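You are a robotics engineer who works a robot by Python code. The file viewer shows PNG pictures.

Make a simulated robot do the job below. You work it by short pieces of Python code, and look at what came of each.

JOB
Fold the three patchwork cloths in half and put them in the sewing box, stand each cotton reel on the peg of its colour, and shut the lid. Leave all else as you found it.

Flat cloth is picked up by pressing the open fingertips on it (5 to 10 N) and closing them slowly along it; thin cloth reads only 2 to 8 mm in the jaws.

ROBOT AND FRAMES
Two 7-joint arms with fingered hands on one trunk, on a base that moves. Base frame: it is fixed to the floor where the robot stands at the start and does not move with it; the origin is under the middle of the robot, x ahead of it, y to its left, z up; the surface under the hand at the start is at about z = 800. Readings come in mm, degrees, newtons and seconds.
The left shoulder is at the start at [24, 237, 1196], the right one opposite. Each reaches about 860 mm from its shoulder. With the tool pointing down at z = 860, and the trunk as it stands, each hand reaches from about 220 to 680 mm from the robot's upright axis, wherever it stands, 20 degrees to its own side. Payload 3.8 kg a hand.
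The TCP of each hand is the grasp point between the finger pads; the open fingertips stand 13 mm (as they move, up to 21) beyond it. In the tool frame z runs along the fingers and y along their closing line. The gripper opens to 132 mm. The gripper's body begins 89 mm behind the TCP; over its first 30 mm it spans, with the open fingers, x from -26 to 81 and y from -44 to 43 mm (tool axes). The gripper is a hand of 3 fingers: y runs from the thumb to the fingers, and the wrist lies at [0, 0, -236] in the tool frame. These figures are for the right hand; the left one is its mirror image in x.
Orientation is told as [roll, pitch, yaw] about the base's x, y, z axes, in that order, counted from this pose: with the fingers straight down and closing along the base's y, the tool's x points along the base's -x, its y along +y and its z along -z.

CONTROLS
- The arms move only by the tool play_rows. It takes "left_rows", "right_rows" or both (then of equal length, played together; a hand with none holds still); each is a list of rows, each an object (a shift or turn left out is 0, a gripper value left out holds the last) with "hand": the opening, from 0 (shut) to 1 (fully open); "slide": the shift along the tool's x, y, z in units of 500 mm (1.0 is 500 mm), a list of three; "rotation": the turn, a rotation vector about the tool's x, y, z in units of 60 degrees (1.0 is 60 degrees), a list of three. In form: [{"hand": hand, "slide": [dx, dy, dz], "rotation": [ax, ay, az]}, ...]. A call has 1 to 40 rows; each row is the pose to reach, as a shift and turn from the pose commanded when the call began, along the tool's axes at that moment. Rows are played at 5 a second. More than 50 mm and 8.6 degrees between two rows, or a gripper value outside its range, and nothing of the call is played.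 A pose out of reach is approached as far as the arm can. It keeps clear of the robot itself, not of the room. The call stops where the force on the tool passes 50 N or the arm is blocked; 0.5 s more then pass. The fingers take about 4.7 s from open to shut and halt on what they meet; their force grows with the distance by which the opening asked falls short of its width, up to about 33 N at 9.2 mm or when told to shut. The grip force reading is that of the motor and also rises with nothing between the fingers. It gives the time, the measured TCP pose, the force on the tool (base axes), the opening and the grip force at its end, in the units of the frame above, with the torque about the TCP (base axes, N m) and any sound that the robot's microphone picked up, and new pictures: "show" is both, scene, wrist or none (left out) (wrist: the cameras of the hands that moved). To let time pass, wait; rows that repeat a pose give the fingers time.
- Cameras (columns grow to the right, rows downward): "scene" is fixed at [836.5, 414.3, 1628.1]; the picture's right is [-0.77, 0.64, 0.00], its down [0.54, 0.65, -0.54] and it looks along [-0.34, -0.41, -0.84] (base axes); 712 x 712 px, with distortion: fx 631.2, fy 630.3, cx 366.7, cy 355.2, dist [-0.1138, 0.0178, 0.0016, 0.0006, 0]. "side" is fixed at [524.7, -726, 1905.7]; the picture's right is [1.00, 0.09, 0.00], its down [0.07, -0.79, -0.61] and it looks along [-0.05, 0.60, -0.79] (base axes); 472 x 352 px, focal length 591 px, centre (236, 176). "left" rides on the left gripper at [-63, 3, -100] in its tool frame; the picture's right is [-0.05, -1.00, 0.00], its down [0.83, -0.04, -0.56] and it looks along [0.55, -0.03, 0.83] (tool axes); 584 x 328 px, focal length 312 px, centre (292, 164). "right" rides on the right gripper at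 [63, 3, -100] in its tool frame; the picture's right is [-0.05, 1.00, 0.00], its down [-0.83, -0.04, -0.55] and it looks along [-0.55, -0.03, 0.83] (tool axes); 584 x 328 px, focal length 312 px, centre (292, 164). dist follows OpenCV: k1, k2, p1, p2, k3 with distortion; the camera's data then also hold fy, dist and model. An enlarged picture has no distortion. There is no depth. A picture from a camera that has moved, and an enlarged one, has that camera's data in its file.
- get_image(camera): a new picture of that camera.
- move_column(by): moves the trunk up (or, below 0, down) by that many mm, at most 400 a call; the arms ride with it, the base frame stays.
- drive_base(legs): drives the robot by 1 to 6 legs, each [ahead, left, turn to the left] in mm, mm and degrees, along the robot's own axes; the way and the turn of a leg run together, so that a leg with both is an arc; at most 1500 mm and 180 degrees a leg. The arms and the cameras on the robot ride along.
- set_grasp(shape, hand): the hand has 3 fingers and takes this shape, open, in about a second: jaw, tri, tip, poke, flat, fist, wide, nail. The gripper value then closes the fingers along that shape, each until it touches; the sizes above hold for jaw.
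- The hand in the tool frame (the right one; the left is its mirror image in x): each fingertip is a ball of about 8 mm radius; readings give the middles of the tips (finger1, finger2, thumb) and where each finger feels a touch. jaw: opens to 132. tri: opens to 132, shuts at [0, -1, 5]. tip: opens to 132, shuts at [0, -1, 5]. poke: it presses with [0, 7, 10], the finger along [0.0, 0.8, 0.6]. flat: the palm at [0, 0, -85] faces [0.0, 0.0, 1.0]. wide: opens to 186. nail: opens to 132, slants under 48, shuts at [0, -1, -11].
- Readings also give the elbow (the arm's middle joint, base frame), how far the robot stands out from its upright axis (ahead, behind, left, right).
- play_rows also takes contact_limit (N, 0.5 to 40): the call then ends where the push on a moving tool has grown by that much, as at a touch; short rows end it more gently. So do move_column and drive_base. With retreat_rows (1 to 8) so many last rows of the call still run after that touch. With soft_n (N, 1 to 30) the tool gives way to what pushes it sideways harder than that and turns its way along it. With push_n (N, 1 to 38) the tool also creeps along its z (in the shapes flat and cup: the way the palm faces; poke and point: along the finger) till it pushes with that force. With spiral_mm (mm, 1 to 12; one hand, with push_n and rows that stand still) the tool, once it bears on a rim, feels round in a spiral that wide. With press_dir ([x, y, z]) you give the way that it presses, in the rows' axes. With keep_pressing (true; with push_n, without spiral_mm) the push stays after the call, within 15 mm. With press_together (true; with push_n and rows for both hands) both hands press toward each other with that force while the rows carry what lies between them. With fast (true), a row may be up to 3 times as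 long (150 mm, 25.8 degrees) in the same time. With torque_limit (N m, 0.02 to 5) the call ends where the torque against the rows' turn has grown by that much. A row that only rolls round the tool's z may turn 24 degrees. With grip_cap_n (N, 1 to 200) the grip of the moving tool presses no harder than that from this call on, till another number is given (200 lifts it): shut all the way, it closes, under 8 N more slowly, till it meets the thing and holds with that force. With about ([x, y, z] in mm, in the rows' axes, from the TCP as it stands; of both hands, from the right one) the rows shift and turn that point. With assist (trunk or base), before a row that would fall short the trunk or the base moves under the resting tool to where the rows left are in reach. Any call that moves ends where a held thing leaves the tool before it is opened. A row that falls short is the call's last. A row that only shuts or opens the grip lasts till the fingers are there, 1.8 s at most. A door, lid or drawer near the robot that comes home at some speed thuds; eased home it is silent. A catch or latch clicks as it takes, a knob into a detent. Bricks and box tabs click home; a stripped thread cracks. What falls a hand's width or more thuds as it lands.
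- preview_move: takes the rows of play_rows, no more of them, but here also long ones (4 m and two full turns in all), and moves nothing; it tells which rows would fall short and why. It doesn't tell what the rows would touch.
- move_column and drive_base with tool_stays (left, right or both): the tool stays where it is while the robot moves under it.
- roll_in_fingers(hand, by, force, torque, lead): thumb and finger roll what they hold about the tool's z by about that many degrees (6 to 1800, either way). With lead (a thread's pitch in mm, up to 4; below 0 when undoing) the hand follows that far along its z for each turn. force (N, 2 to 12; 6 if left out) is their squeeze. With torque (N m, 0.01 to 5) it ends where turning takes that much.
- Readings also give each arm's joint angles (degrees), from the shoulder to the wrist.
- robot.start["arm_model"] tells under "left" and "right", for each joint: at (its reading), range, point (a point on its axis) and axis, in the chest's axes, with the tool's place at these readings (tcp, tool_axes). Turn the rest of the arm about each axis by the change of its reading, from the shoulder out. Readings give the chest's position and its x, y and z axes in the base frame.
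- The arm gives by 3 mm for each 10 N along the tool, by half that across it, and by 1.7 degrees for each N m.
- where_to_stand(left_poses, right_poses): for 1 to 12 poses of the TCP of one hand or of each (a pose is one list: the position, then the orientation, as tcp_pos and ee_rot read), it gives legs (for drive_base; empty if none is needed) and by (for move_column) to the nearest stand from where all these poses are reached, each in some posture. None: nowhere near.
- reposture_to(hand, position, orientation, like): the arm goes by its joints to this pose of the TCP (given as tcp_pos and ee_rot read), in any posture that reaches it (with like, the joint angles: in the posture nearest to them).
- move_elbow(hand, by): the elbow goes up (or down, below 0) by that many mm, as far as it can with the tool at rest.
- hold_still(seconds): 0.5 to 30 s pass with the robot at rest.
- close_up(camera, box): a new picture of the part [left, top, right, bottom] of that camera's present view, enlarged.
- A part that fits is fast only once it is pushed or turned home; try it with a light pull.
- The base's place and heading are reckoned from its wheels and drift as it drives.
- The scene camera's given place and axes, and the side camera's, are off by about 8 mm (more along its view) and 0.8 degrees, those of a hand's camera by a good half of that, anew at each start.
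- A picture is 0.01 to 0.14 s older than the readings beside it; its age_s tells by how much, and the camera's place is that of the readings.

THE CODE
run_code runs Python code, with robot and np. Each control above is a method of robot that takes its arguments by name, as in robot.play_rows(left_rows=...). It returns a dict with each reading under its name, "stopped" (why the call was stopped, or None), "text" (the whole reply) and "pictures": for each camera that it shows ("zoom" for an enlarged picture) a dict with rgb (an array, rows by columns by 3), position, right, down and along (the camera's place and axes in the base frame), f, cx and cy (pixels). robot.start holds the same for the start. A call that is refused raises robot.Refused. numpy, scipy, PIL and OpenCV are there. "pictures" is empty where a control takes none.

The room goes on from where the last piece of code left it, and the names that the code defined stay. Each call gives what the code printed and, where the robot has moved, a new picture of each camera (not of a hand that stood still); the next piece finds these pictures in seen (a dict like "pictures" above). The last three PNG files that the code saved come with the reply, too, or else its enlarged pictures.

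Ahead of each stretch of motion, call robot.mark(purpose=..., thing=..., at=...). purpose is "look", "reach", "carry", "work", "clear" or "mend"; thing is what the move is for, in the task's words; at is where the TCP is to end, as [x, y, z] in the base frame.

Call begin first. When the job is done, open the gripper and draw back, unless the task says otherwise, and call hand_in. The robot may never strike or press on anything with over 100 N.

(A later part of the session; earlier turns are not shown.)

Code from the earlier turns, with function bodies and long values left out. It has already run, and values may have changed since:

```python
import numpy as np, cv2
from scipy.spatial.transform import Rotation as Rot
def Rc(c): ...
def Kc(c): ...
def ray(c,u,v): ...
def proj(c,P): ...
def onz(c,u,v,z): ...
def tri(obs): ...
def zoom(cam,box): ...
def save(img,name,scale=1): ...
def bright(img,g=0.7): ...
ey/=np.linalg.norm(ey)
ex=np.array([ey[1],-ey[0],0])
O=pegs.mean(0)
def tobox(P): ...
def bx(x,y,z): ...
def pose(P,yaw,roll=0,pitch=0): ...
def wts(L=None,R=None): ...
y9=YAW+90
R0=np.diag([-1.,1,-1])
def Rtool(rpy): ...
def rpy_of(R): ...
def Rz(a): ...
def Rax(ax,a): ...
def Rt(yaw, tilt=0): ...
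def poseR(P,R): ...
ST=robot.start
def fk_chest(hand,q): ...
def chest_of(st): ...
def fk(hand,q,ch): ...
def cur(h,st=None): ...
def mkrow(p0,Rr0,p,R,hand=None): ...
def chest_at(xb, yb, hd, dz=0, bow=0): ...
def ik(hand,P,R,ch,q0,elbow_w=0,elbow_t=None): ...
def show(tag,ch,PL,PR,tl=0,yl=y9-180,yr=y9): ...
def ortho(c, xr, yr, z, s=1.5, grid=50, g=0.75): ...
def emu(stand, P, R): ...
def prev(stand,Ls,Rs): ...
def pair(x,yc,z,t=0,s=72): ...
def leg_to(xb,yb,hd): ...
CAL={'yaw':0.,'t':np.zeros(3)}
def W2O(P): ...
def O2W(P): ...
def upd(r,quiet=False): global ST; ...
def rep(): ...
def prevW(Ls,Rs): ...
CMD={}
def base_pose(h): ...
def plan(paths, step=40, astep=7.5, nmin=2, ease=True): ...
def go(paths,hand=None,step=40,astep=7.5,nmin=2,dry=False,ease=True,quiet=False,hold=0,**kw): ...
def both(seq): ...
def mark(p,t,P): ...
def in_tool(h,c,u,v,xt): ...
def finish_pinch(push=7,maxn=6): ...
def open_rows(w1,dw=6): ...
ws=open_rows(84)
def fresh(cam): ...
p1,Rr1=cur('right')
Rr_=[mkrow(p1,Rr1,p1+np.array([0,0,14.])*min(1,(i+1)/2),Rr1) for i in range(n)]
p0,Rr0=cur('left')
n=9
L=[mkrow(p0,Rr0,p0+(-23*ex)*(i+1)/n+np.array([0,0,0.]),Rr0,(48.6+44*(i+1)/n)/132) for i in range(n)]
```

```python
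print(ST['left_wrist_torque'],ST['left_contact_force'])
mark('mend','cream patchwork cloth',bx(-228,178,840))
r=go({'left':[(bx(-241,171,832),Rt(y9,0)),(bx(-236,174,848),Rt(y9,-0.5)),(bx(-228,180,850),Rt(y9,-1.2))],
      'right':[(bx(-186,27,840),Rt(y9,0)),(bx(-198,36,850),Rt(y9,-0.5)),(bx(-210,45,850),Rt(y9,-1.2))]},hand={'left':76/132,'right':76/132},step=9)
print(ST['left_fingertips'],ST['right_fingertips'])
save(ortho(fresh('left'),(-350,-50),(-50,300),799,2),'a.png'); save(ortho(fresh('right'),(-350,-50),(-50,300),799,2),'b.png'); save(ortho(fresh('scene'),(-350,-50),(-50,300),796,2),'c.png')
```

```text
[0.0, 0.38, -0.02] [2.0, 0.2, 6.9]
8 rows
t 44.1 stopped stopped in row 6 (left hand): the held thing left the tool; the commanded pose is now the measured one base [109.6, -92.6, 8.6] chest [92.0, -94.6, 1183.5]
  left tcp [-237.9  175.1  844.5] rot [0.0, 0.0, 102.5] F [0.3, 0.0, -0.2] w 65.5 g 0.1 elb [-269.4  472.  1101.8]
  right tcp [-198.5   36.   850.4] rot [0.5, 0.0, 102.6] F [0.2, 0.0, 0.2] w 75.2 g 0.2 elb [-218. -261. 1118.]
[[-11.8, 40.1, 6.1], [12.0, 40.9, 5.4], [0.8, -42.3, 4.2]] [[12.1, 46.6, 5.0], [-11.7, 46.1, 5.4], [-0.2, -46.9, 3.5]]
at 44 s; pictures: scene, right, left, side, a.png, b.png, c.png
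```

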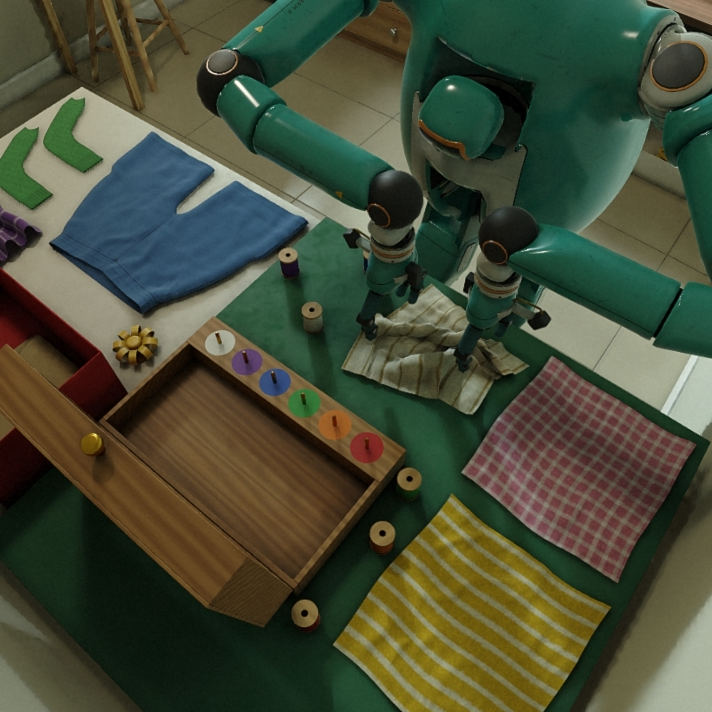

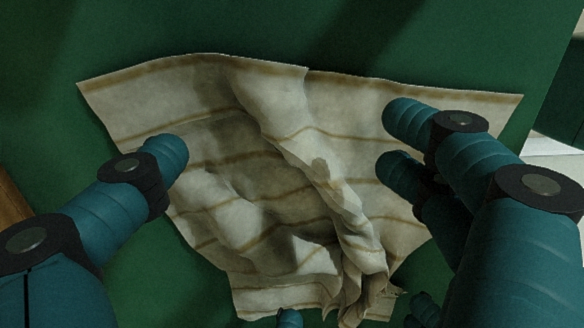

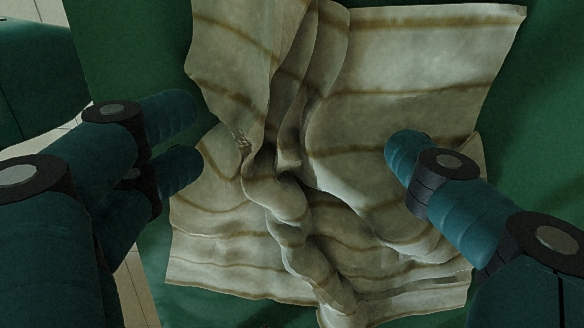

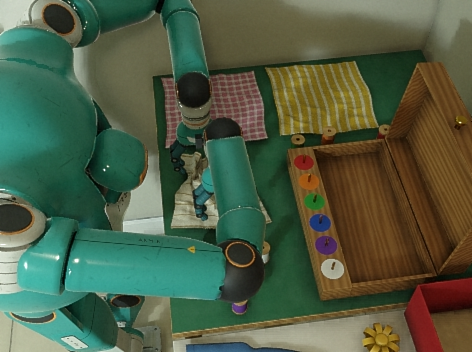

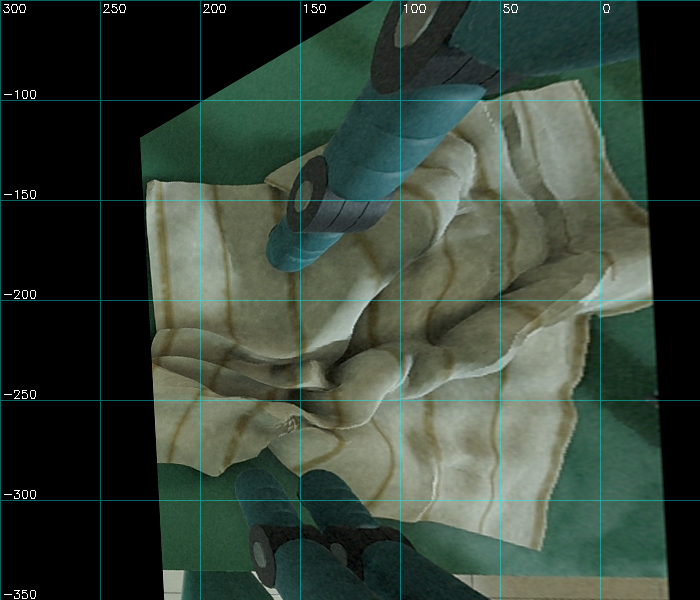

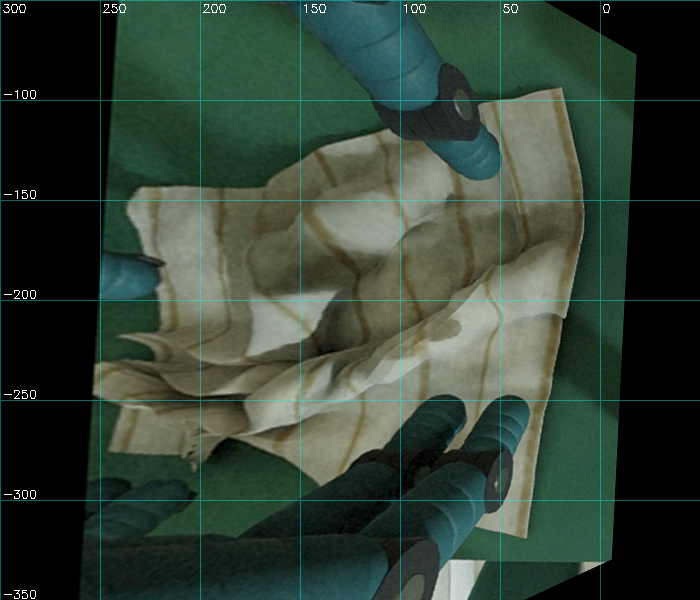

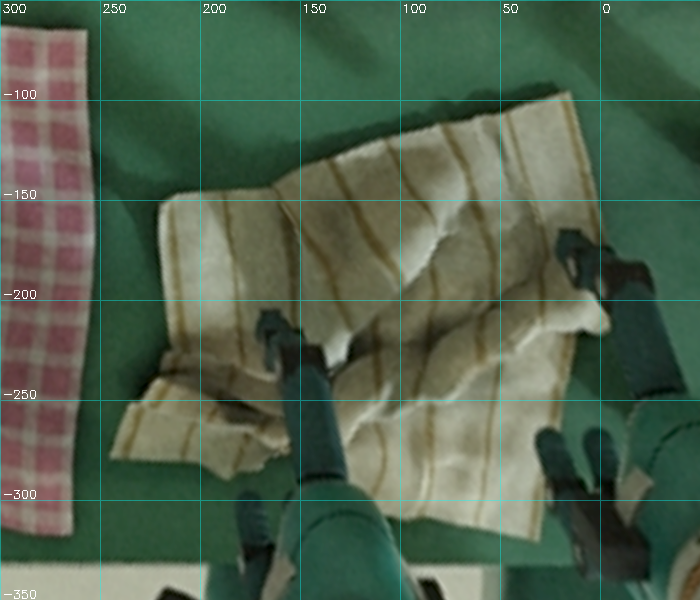

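```python
def Rp(yaw,tilt):  # tilt about the hand's own cross axis; tilt<0 puts the thumb lower
    return Rz(yaw)@R0@Rot.from_euler('x',0,degrees=True).as_matrix() if tilt==0 else Rax(Rz(yaw-y9)@ey,-tilt)@Rz(yaw)@R0
def load_share(h):
    p,R=cur(h); F=R.T@np.array(ST[h+'_contact_force']); M=R.T@np.array(ST[h+'_wrist_torque'])*1000
    # Mx = y*Fz - z*Fy with contact at z=13
    return F, (M[0]+13*F[1])/F[2] if abs(F[2])>0.5 else None
mark('mend','cream patchwork cloth',bx(-184,192,815))
RL=Rp(y9,-1.2); RR=Rp(y9+12,-1.6)
r=go({'left':[(bx(-190,190,845),RL),(bx(-183,192,824),RL)],'right':[(bx(-148,34,848),RR),(bx(-139,34,824),RR)]},hand={'left':50/132,'right':50/132},step=14,nmin=8)
print(ST['left_fingertips'],ST['right_fingertips'])
```

```text
8 rows
t 46.4 stopped None base [109.6, -92.6, 8.6] chest [92.0, -94.7, 1183.5]
  left tcp [-182.8  192.1  824.5] rot [1.2, 0.2, 102.4] F [0.7, 0.1, 1.5] w 49.2 g 0.0 elb [-271.2  473.3 1103.1]
  right tcp [-138.8   34.   824.1] rot [1.5, 0.0, 114.6] F [0.1, -0.2, 0.1] w 49.6 g 0.0 elb [-218.  -246.8 1112.1]
[[-12.0, 31.7, 5.3], [12.3, 34.2, 5.5], [-0.1, -33.9, 3.5]] [[11.4, 32.0, 4.9], [-12.4, 33.4, 4.9], [-0.6, -34.3, 3.6]]
at 47 s; pictures: scene, right, left, side
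```

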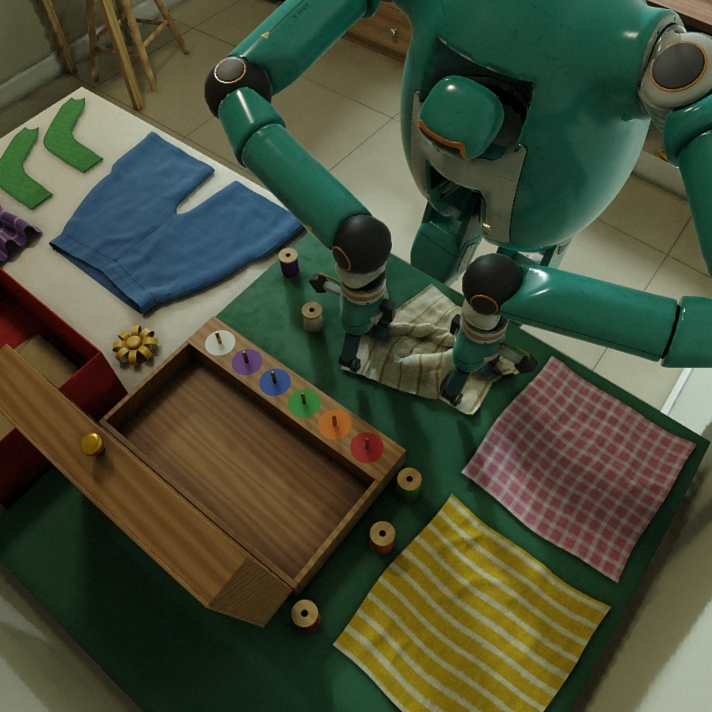

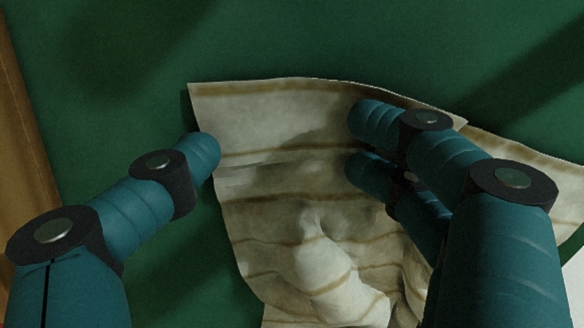

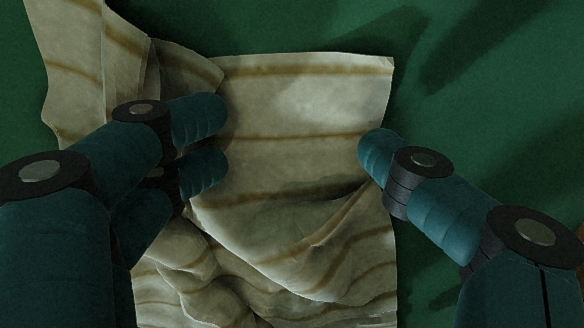

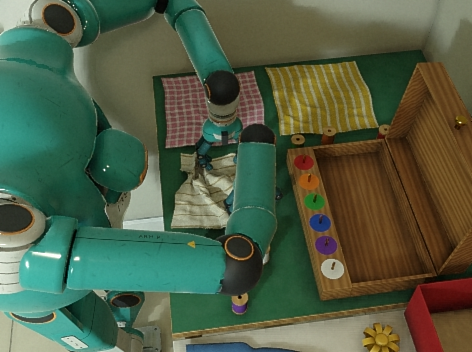

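```python
def tool_on_table(h,c,u,v,z=801.5):
    p,R=cur(h); return R.T@(onz(c,u,v,z)-p)
print('R edge',tool_on_table('right',seen['right'],203,128),tool_on_table('right',seen['right'],218,185),'corner',tool_on_table('right',seen['right'],187,83))
print('L edge',tool_on_table('left',seen['left'],386,115),tool_on_table('left',seen['left'],384,190),'corner',tool_on_table('left',seen['left'],393,57))
print('thumb seen R',in_tool('right',seen['right'],202,152,0),'L',in_tool('left',seen['left'],378,148,0), 'finger L',in_tool('left',seen['left'],208,113,-12))
```

```text
R edge [  3.  -37.6  21.6] [-28.3 -36.8  21.6] corner [ 23.2 -39.8  21.6]
L edge [-10.1 -40.7  22.1] [ 30.1 -48.7  22.1] corner [-34.2 -38.   22.1]
thumb seen R [  0.  -35.    6.3] L [  0.  -36.9  11.4] finger L [-12.   31.9  11.2]
at 47 s; pictures: none, as the robot has not moved
```

```python
def press(shift={'left':(0,0),'right':(0,0)},w=50,push=7,dz=6,n=5,hands=('left','right')):
    rows={}
    for h in hands:
        sx,sy=shift.get(h,(0,0))
        rows[h+'_rows']=[{'hand':w/132,'slide':[sx/500,sy/500,dz*min(1,(i+1)/2)/500]} for i in range(n+2)]
    r=upd(robot.play_rows(**rows,push_n=push,grip_cap_n=15)); CMD.clear()
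    for h in hands: print(h,load_share(h),ST[h+'_fingertips'])
press({'left':(0,0),'right':(0,4)})
```

```text
t 48.5 stopped None base [109.6, -92.6, 8.6] chest [91.2, -94.9, 1183.1]
  left tcp [-183.6  191.9  815.2] rot [0.9, 0.2, 102.5] F [-0.6, 1.6, 8.4] w 49.5 g 0.0 elb [-273.2  472.6 1098. ]
  right tcp [-142.7   33.4  813. ] rot [1.0, -0.1, 114.5] F [0.1, -1.5, 5.9] w 49.8 g 0.1 elb [-220.4 -248.1 1105.1]
  >> left_touch: [-, -, [0.8, -37.0, 14.7]]
  >> right_touch: [-, -, [1.0, -37.7, 13.8]]
left (array([-1.7,  0.4, -8.4]), np.float64(-14.52423658751972)) [[-12.3, 33.1, 4.8], [12.3, 34.2, 5.5], [0.2, -33.6, 3.4]]
right (array([ 1.4,  0.6, -5.9]), np.float64(-27.81203218910844)) [[11.6, 32.7, 4.8], [-12.4, 33.4, 4.9], [-0.6, -34.3, 3.6]]
at 49 s; pictures: scene, right, left, side
```

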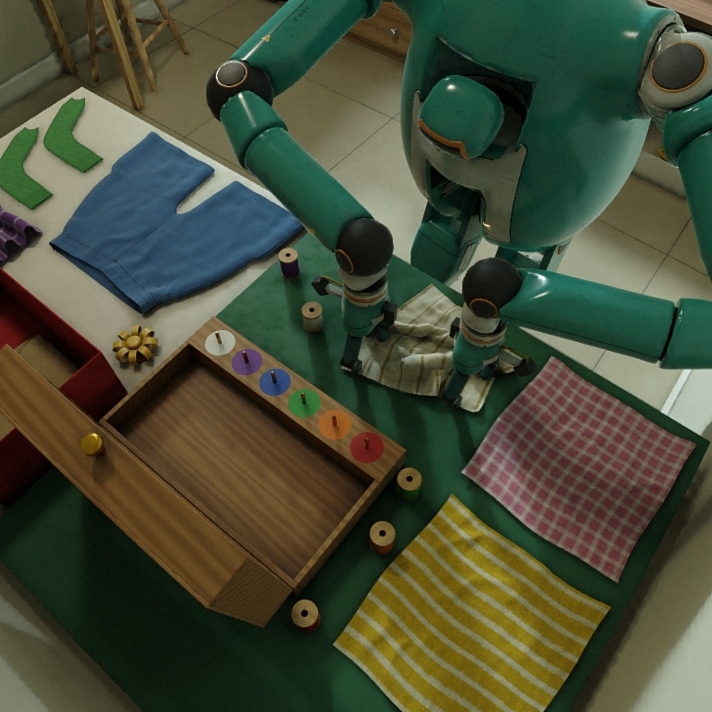

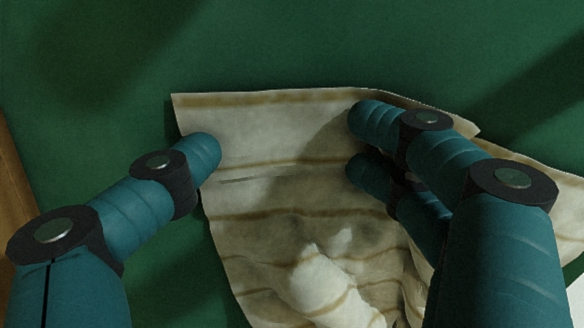

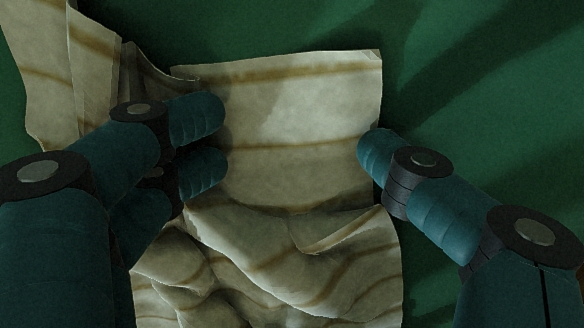

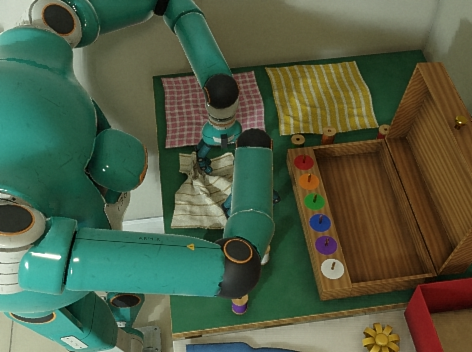

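```python
def thumb_pos(h):
    p,R=cur(h); return p+R@np.array([0,ST[h+'_fingertips'][2][1],0])
def pinch(Rdes,push=7,dw=3.5,hands=('left','right'),maxn=8,cap=15,anchor=None):
    anchor=anchor or {h:thumb_pos(h) for h in hands}
    for it in range(maxn):
        w={h:ST[h+'_gripper_width'] for h in hands}; wm=max(w.values())
        n=max(1,int(np.ceil((wm-8)/dw))); rows={}
        for h in hands:
            p0,Rr0=cur(h); Rd=Rz(CAL['yaw'])@Rdes[h]; l=[]
            ws=list(np.linspace(w[h],min(8,w[h]),n+1)[1:])
            for k,wi in enumerate(ws+[0]):
                p=anchor[h]+Rd@np.array([0,max(wi,3)/2+9,0]); p[2]=p0[2]+(-1.0 if it>0 else 0)
                l.append(mkrow(p0,Rr0,p,Rd,(wi if wi>=12 else 0)/132))
            rows[h+'_rows']=l
        r=upd(robot.play_rows(**rows,push_n=push,grip_cap_n=cap)); CMD.clear()
        for h in hands: print('   ',h,load_share(h),ST[h+'_fingertips'])
        if not r['stopped'] or 'left the tool' not in r['stopped']: break
mark('mend','cream patchwork cloth',bx(-160,192,815))
pinch({'left':Rp(y9,-0.5),'right':Rp(y9+12,-0.5)})
Z=zoom('scene',[300,240,540,480]); save(bright(Z['rgb']),'a.png')
```

```text
t 51.6 stopped None base [109.6, -92.7, 8.6] chest [90.3, -95.7, 1183.3]
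  left tcp [-160.8  190.9  815.9] rot [0.8, 0.2, 102.3] F [-1.8, 0.8, 13.7] w 0.0 g 2.5 elb [-266.5  466.1 1098. ]
  right tcp [-122.9   37.8  810.6] rot [1.5, -0.2, 114.7] F [-5.7, -4.3, 10.4] w 8.9 g 15.7 elb [-219.6 -235.1 1105.2]
    left (array([ -1.1,   1.8, -13.7]), np.float64(5.282450268858167)) [[-11.7, 4.5, 6.2], [12.3, 12.7, 4.5], [0.8, -3.2, 3.6]]
    right (array([  1.5,   7.2, -10.2]), np.float64(0.5759657359197343)) [[11.7, 11.0, 3.3], [-12.5, 11.1, 2.9], [0.4, -3.8, 0.2]]
at 52 s; pictures: scene, right, left, side, a.png
```

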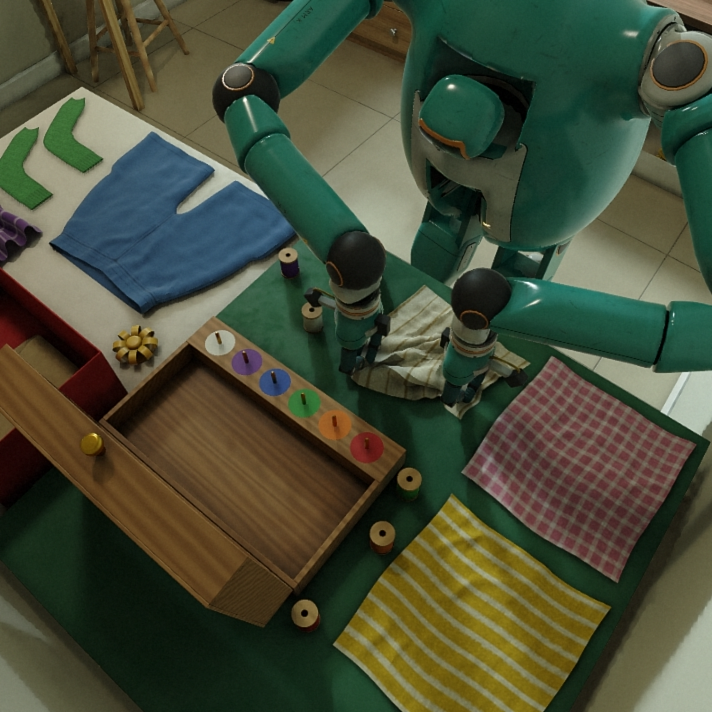

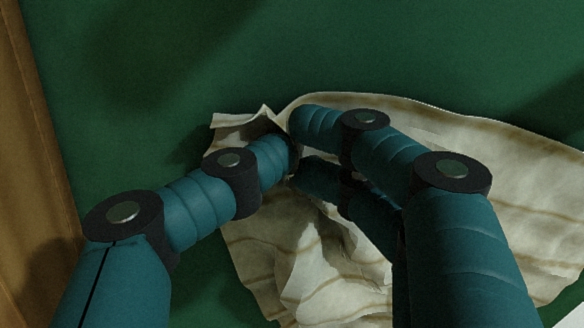

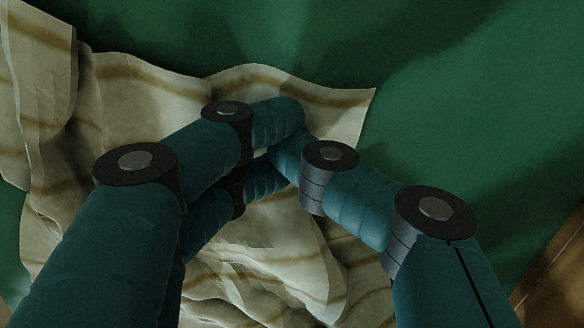

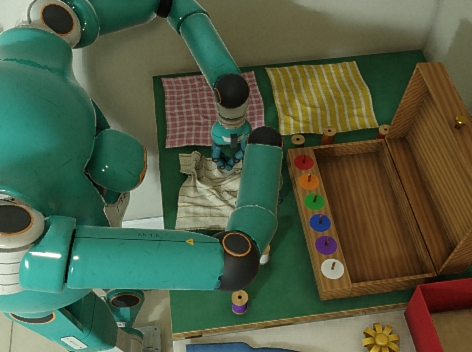

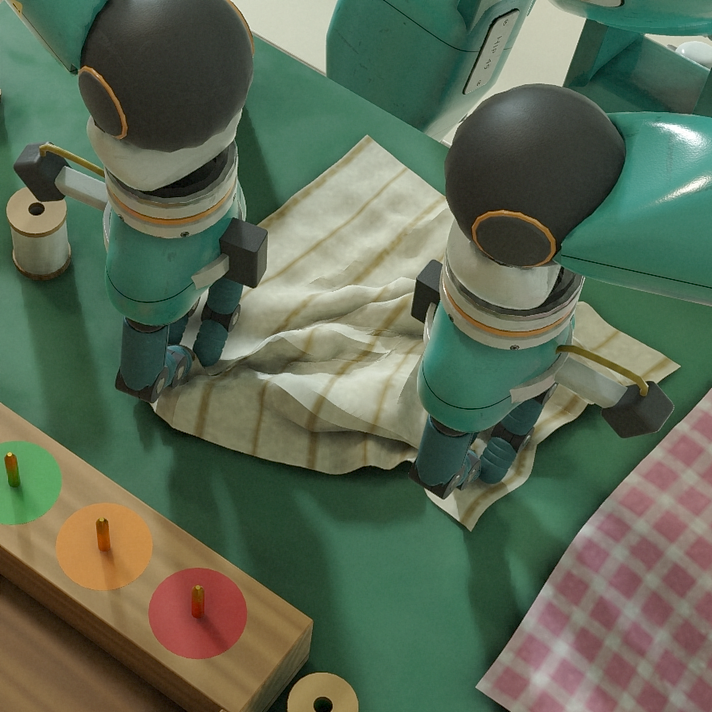

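```python
r=upd(robot.hold_still(seconds=0.5)); print(ST['left_fingertips'],ST['right_fingertips'])
zl=zoom('left',[190,40,410,220]); zr=zoom('right',[180,60,400,240])
save(bright(np.vstack([zl['rgb'],zr['rgb']]),0.55),'a.png',1.5)
Sx=zoom('side',[170,130,270,205]); save(bright(Sx['rgb']),'b.png',2)
Z=zoom('scene',[410,340,530,460]); save(bright(Z['rgb']),'c.png')
```

```text
t 54.8 stopped None base [109.6, -92.6, 8.6] chest [90.3, -95.7, 1183.2]
  left tcp [-162.3  191.   814.5] rot [0.9, -0.1, 102.4] F [-3.6, -1.1, 8.0] w 0.0 g 14.5 elb [-266.   464.8 1098.2]
  right tcp [-122.7   38.   810.6] rot [1.4, -0.1, 114.7] F [-5.2, -4.1, 9.8] w 8.7 g 14.9 elb [-219.6 -235.1 1105.2]
[[-12.0, 3.6, 4.8], [11.6, 6.8, 3.5], [-0.2, 0.6, 2.1]] [[11.7, 11.0, 3.3], [-11.6, 10.1, 3.3], [0.4, -3.8, 0.2]]
at 58 s; pictures: scene, side, a.png, b.png, c.png
```

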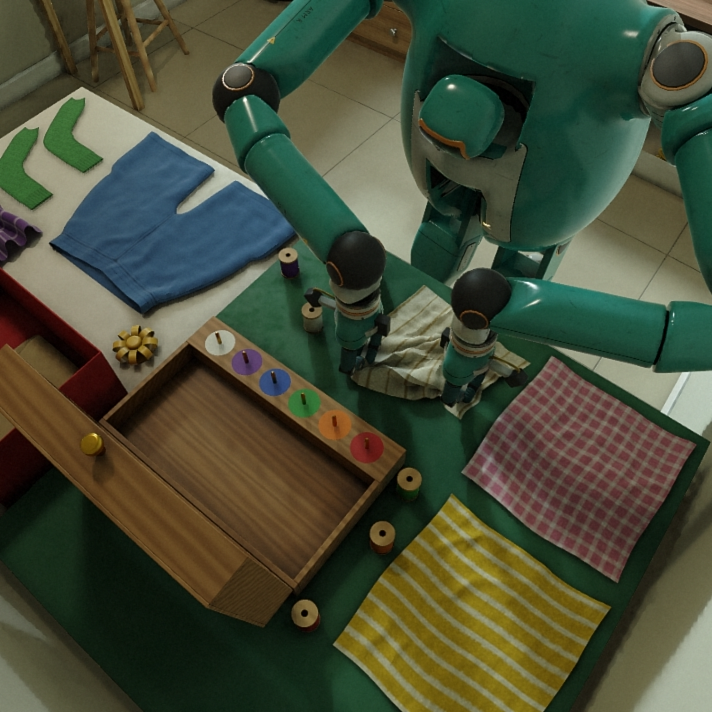

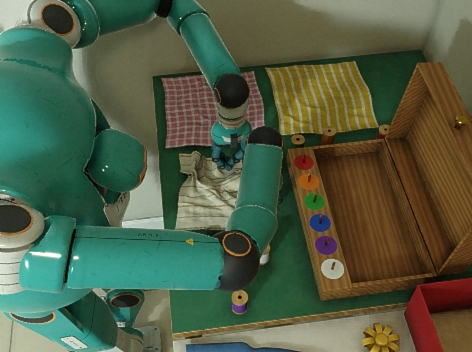

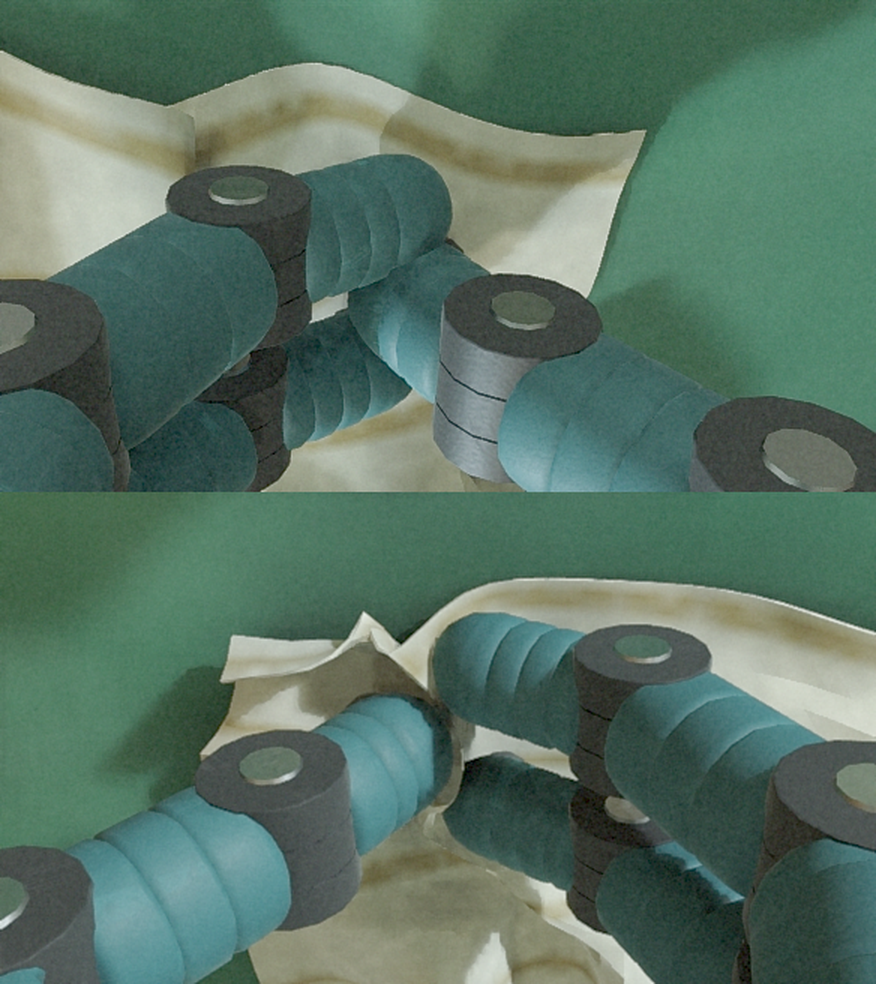

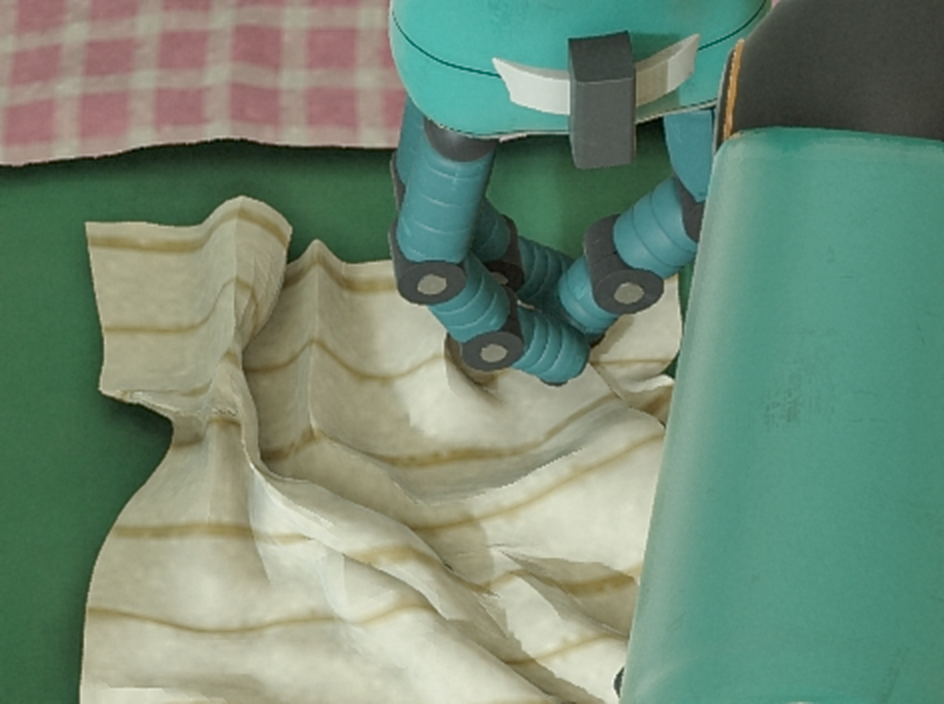

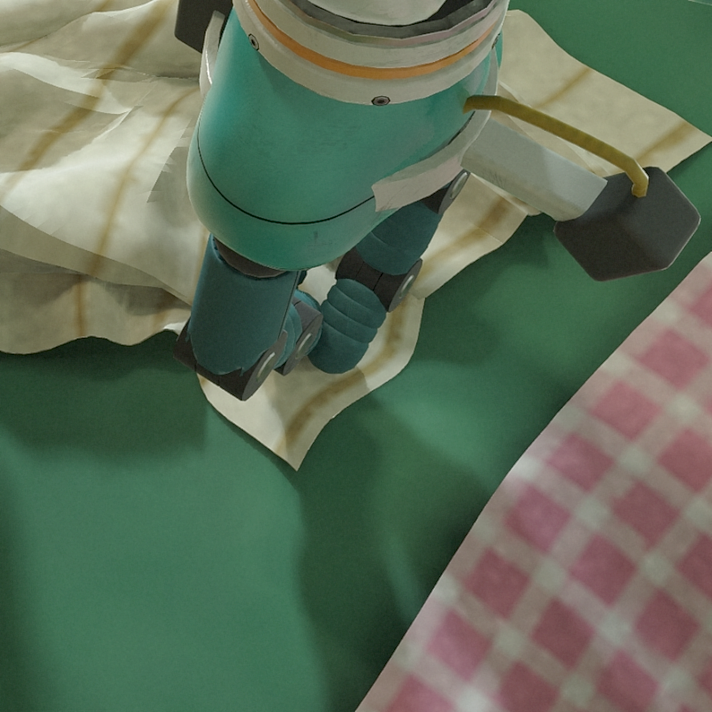

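```python
mark('mend','cream patchwork cloth',bx(-177,192,830))
RL=Rp(y9,-1.0)
r=go({'left':[(bx(-163,191,832),RL),(bx(-170,192,840),RL),(bx(-177,193,838),RL)]},hand={'left':lambda s:(0 if s<0.12 else 62/132)},step=4,nmin=13)
print(ST['left_fingertips'])
save(ortho(fresh('left'),(-300,-100),(100,280),801,4,grid=20),'a.png'); Sx=zoom('side',[170,130,270,205]); save(bright(Sx['rgb']),'b.png',2)
```

```text
13 rows
t 62.3 stopped None base [109.6, -92.6, 8.6] chest [91.2, -95.1, 1183.3]
  left tcp [-174.4  193.9  835.3] rot [0.8, -0.1, 103.0] F [0.5, 0.2, -0.1] w 61.0 g 0.1 elb [-269.3  472.9 1108. ]
  right tcp [-121.9   38.3  810.9] rot [1.4, -0.2, 114.7] F [-5.0, -4.0, 10.4] w 8.7 g 15.1 elb [-219.6 -235.1 1105.2]
[[-11.8, 38.4, 5.7], [11.9, 38.8, 6.4], [0.2, -40.3, 4.0]]
at 62 s; pictures: scene, left, side, a.png, b.png
```

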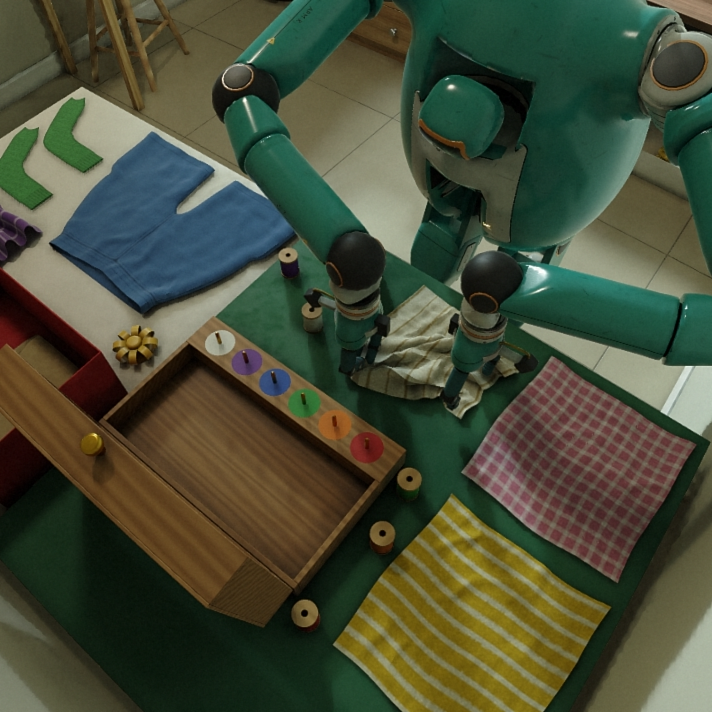

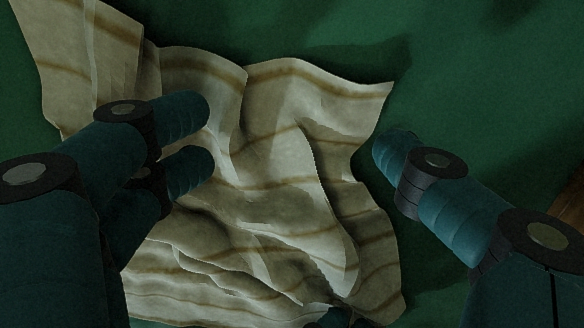

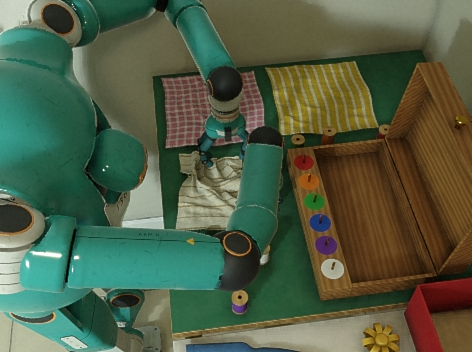

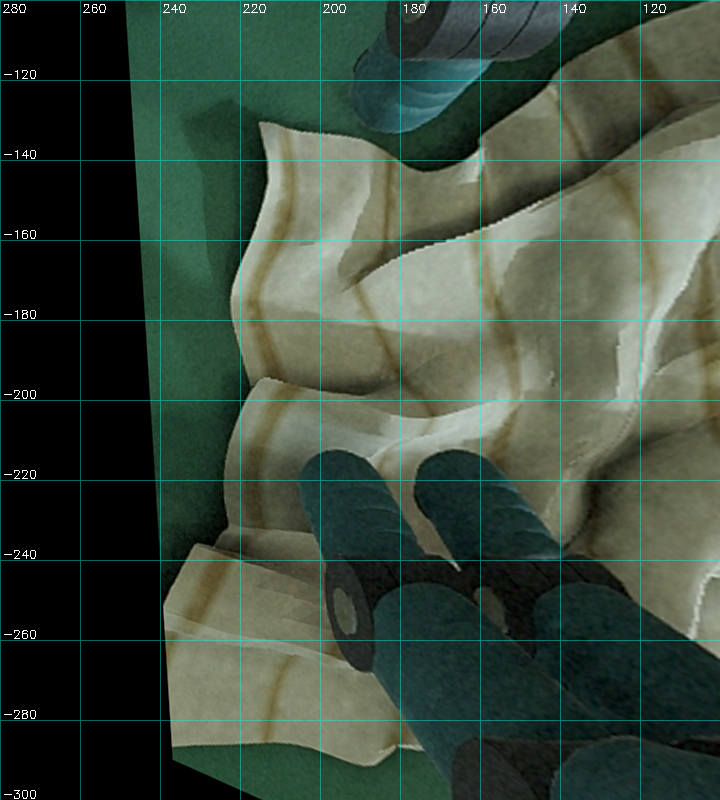

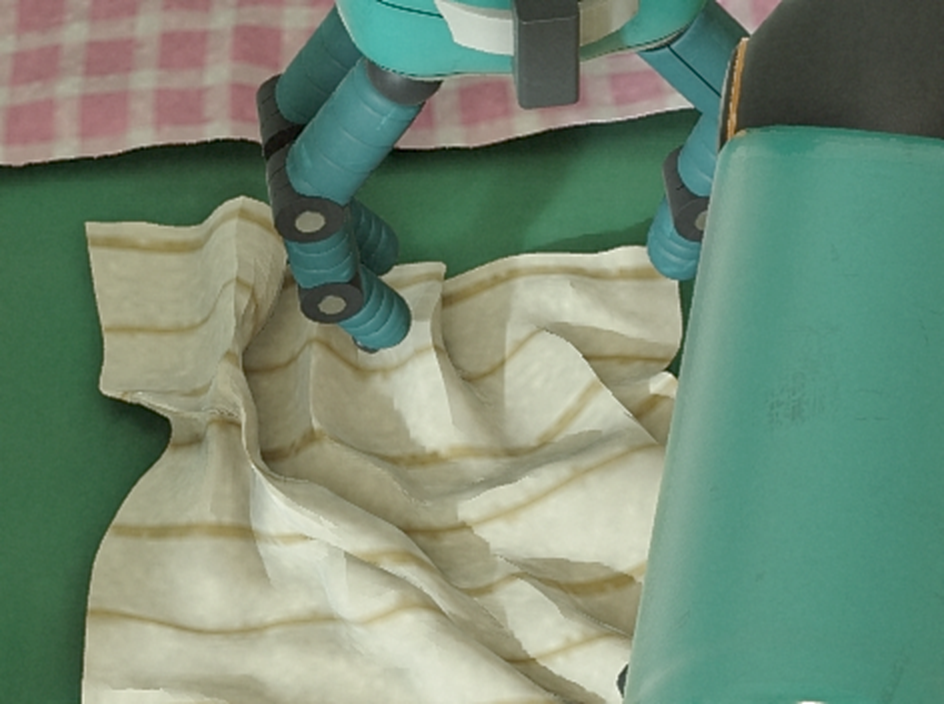

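```python
mark('mend','cream patchwork cloth',bx(-162,184,815))
RL=Rp(y9+14,-1.0)
r=go({'left':[(bx(-163,185,832),RL),(bx(-162,184,820),RL)]},hand={'left':48/132},step=6,nmin=6)
rows=[{'hand':48/132,'slide':[0,0,3/500]}]*4+[{'hand':w/132,'slide':[0,0,3/500]} for w in (44,40,36,32,28,24,20,16,12,0)]
r=upd(robot.play_rows(left_rows=rows,push_n=6,grip_cap_n=15)); CMD.clear(); print(ST['left_fingertips'],load_share('left'))
```

```text
7 rows
t 64.0 stopped None base [109.6, -92.6, 8.6] chest [91.2, -95.1, 1183.3]
  left tcp [-159.8  184.7  817.2] rot [0.8, -0.1, 116.7] F [0.5, -0.1, 0.3] w 48.4 g 0.0 elb [-264.7  460.5 1091.1]
  right tcp [-121.9   38.3  810.9] rot [1.4, -0.2, 114.7] F [-4.8, -3.7, 10.0] w 8.7 g 14.6 elb [-219.6 -235.1 1105.2]
t 68.5 stopped None base [109.6, -92.6, 8.6] chest [90.3, -95.4, 1183.3]
  left tcp [-160.7  184.2  813.2] rot [0.9, 0.0, 116.6] F [-2.5, -0.8, 9.0] w 6.3 g 14.9 elb [-265.7  460.8 1088.1]
  right tcp [-122.    38.2  811.1] rot [1.3, -0.3, 114.7] F [-3.8, -2.9, 10.1] w 8.2 g 14.8 elb [-219.6 -235.1 1105.2]
[[-12.1, 8.5, 3.5], [13.0, 8.4, 2.5], [0.0, -3.6, 0.6]] (array([-0.4,  2.7, -9. ]), np.float64(14.499497124722797))
at 69 s; pictures: scene, left, side
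```

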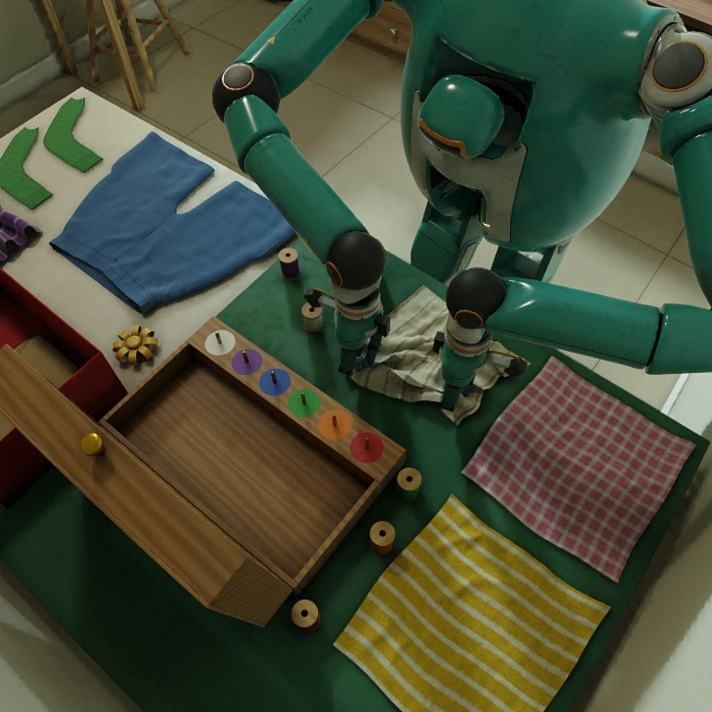

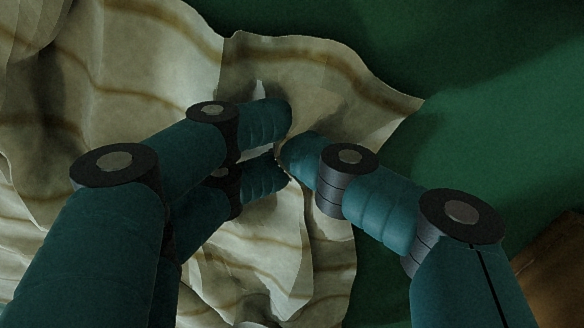

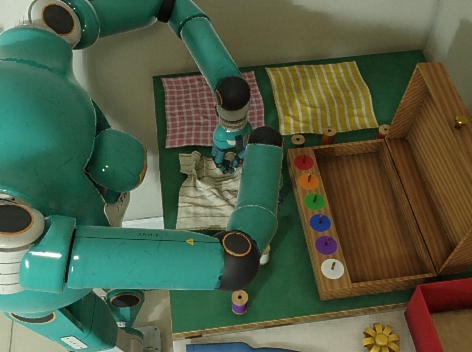

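```python
mark('mend','cream patchwork cloth',bx(-110,92,1040))
r=go({'left':[(bx(-155,185,850),Rp(y9+10,0)),(bx(-125,182,930),Rp(y9+3,0)),(bx(-110,176,1045),Rp(y9,0))],
      'right':[(bx(-122,34,850),Rp(y9+9,0)),(bx(-115,20,930),Rp(y9+3,0)),(bx(-110,10,1045),Rp(y9,0))]},hand={'left':0,'right':0},step=18)
Z=zoom('scene',[260,180,560,480]); save(bright(Z['rgb']),'a.png'); Sx=zoom('side',[150,60,330,240]); save(bright(Sx['rgb']),'b.png',2)
```

```text
16 rows
t 72.6 stopped None base [109.6, -92.6, 8.6] chest [91.9, -94.7, 1183.5]
  left tcp [-108.4  176.8 1041.8] rot [0.1, -0.2, 102.9] F [0.3, 0.1, -0.1] w 3.3 g 15.4 elb [-231.   441.7 1218.9]
  right tcp [-108.9   11.4 1040.6] rot [-0.3, 0.2, 102.9] F [0.3, -0.2, -0.2] w 6.7 g 14.8 elb [-210.9 -265.6 1228.9]
at 73 s; pictures: scene, right, left, side, a.png, b.png
```

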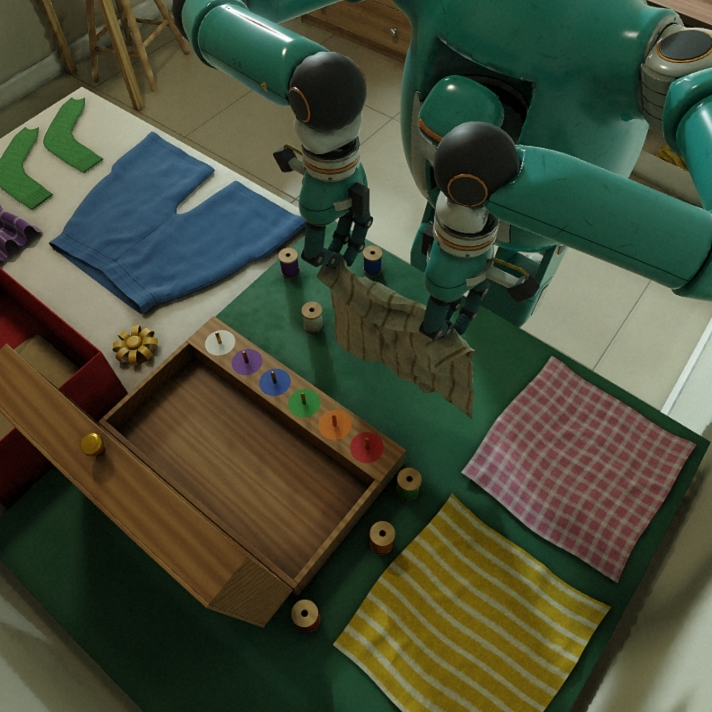

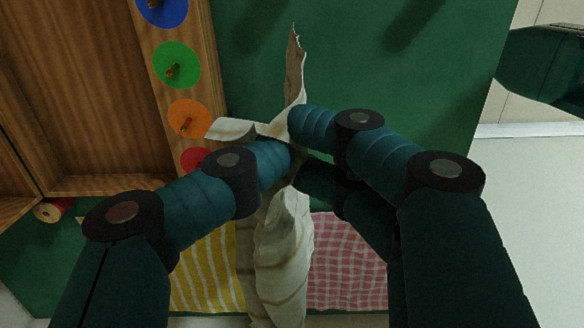

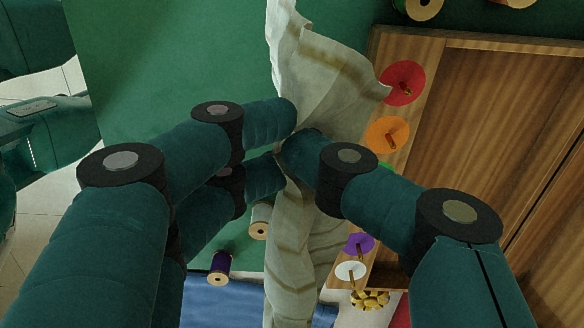

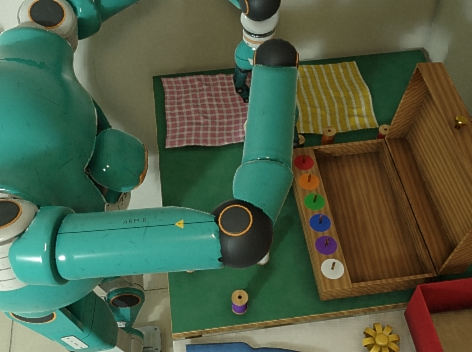

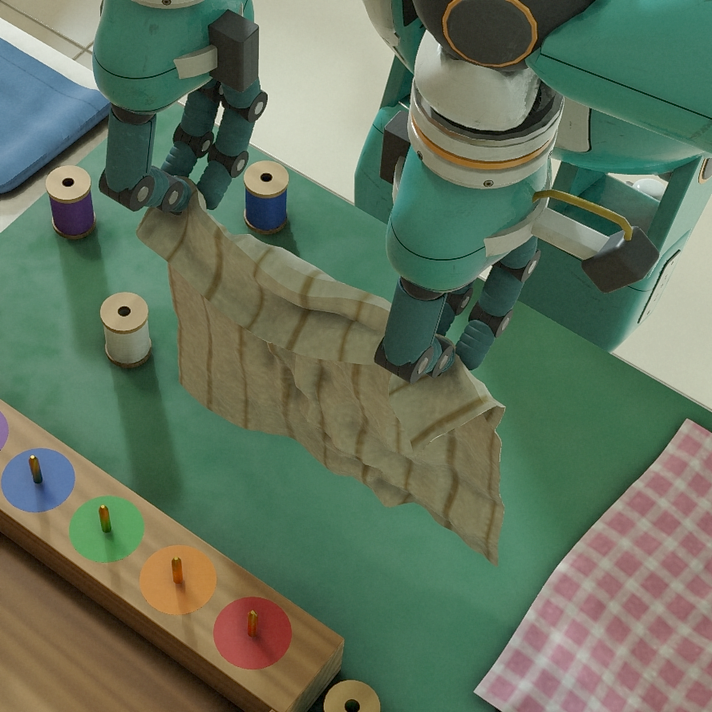

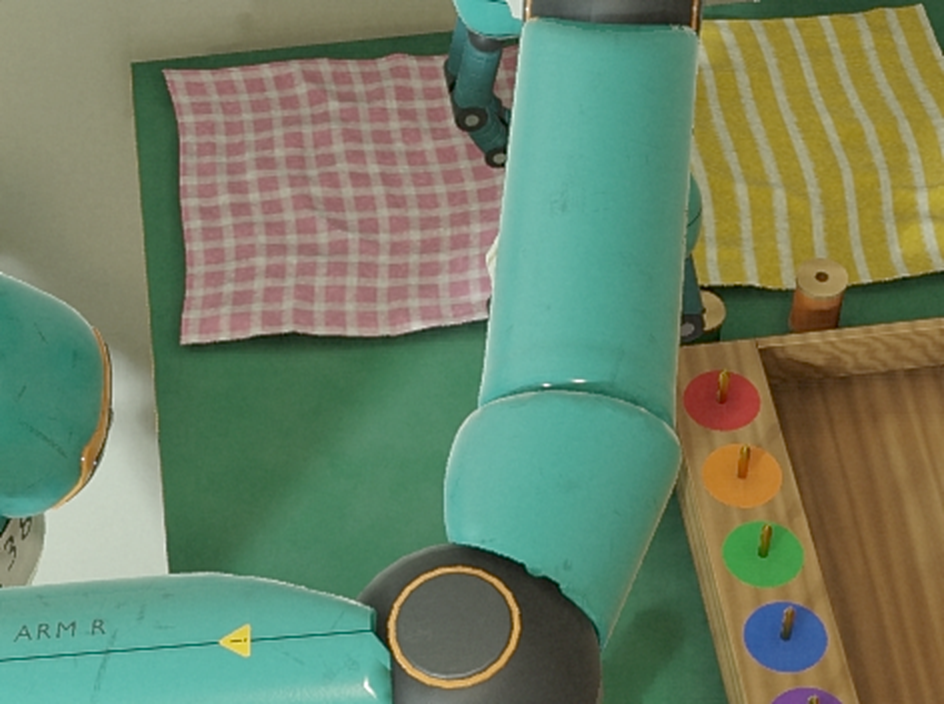

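```python
Rn,Ln=seen['right'],seen['left']
print('BR',tobox(tri([(Z,180,380),(Rn,294,22)])[0]),tri([(Z,180,380),(Rn,294,22)])[1])
print('hemR',tobox(tri([(Z,137,233),(Rn,205,137)])[0]),tri([(Z,137,233),(Rn,205,137)])[1])
print('hemL',tobox(tri([(Z,411,447),(Ln,392,90)])[0]),tri([(Z,411,447),(Ln,392,90)])[1])
def onbx(c,u,v,x):
    o,d=ray(c,u,v); t=(x-(o-O)@ex)/(d@ex); return tobox(o+t*d)
for x in (-100,-110,-120): print(x,onbx(Z,497,563,x),onbx(Z,180,380,x),onbx(Z,503,408,x))
def pr(x,yc,z,t,s): return pair(x,yc,z,t,s)
seq=[pr(-20,60,1105,20,85),pr(110,10,1100,35,85),pr(172,5,1045,42,85),pr(165,5,1015,42,85),pr(55,5,900,20,85),pr(130,5,828,22,85)]
print(prevW([s[0] for s in seq],[s[1] for s in seq]))
```

```text
BR [-111.3   -4.3  839.3] [0.1, 0.1]
hemR [ -74.7    6.7 1030. ] [0.2, 0.2]
hemL [ -64.2  191.9 1009.5] [2.5, 2.5]
-100 [-100.   237.3  886.7] [-100.     5.9  861.7] [-100.   217.3 1028.3]
-110 [-110.   234.2  867.3] [-110.    -3.3  841.7] [-110.   213.6 1012.6]
-120 [-120.   231.   847.9] [-120.   -12.5  821.6] [-120.   210.   996.9]
every row is in reach
at 73 s; pictures: scene, side
```

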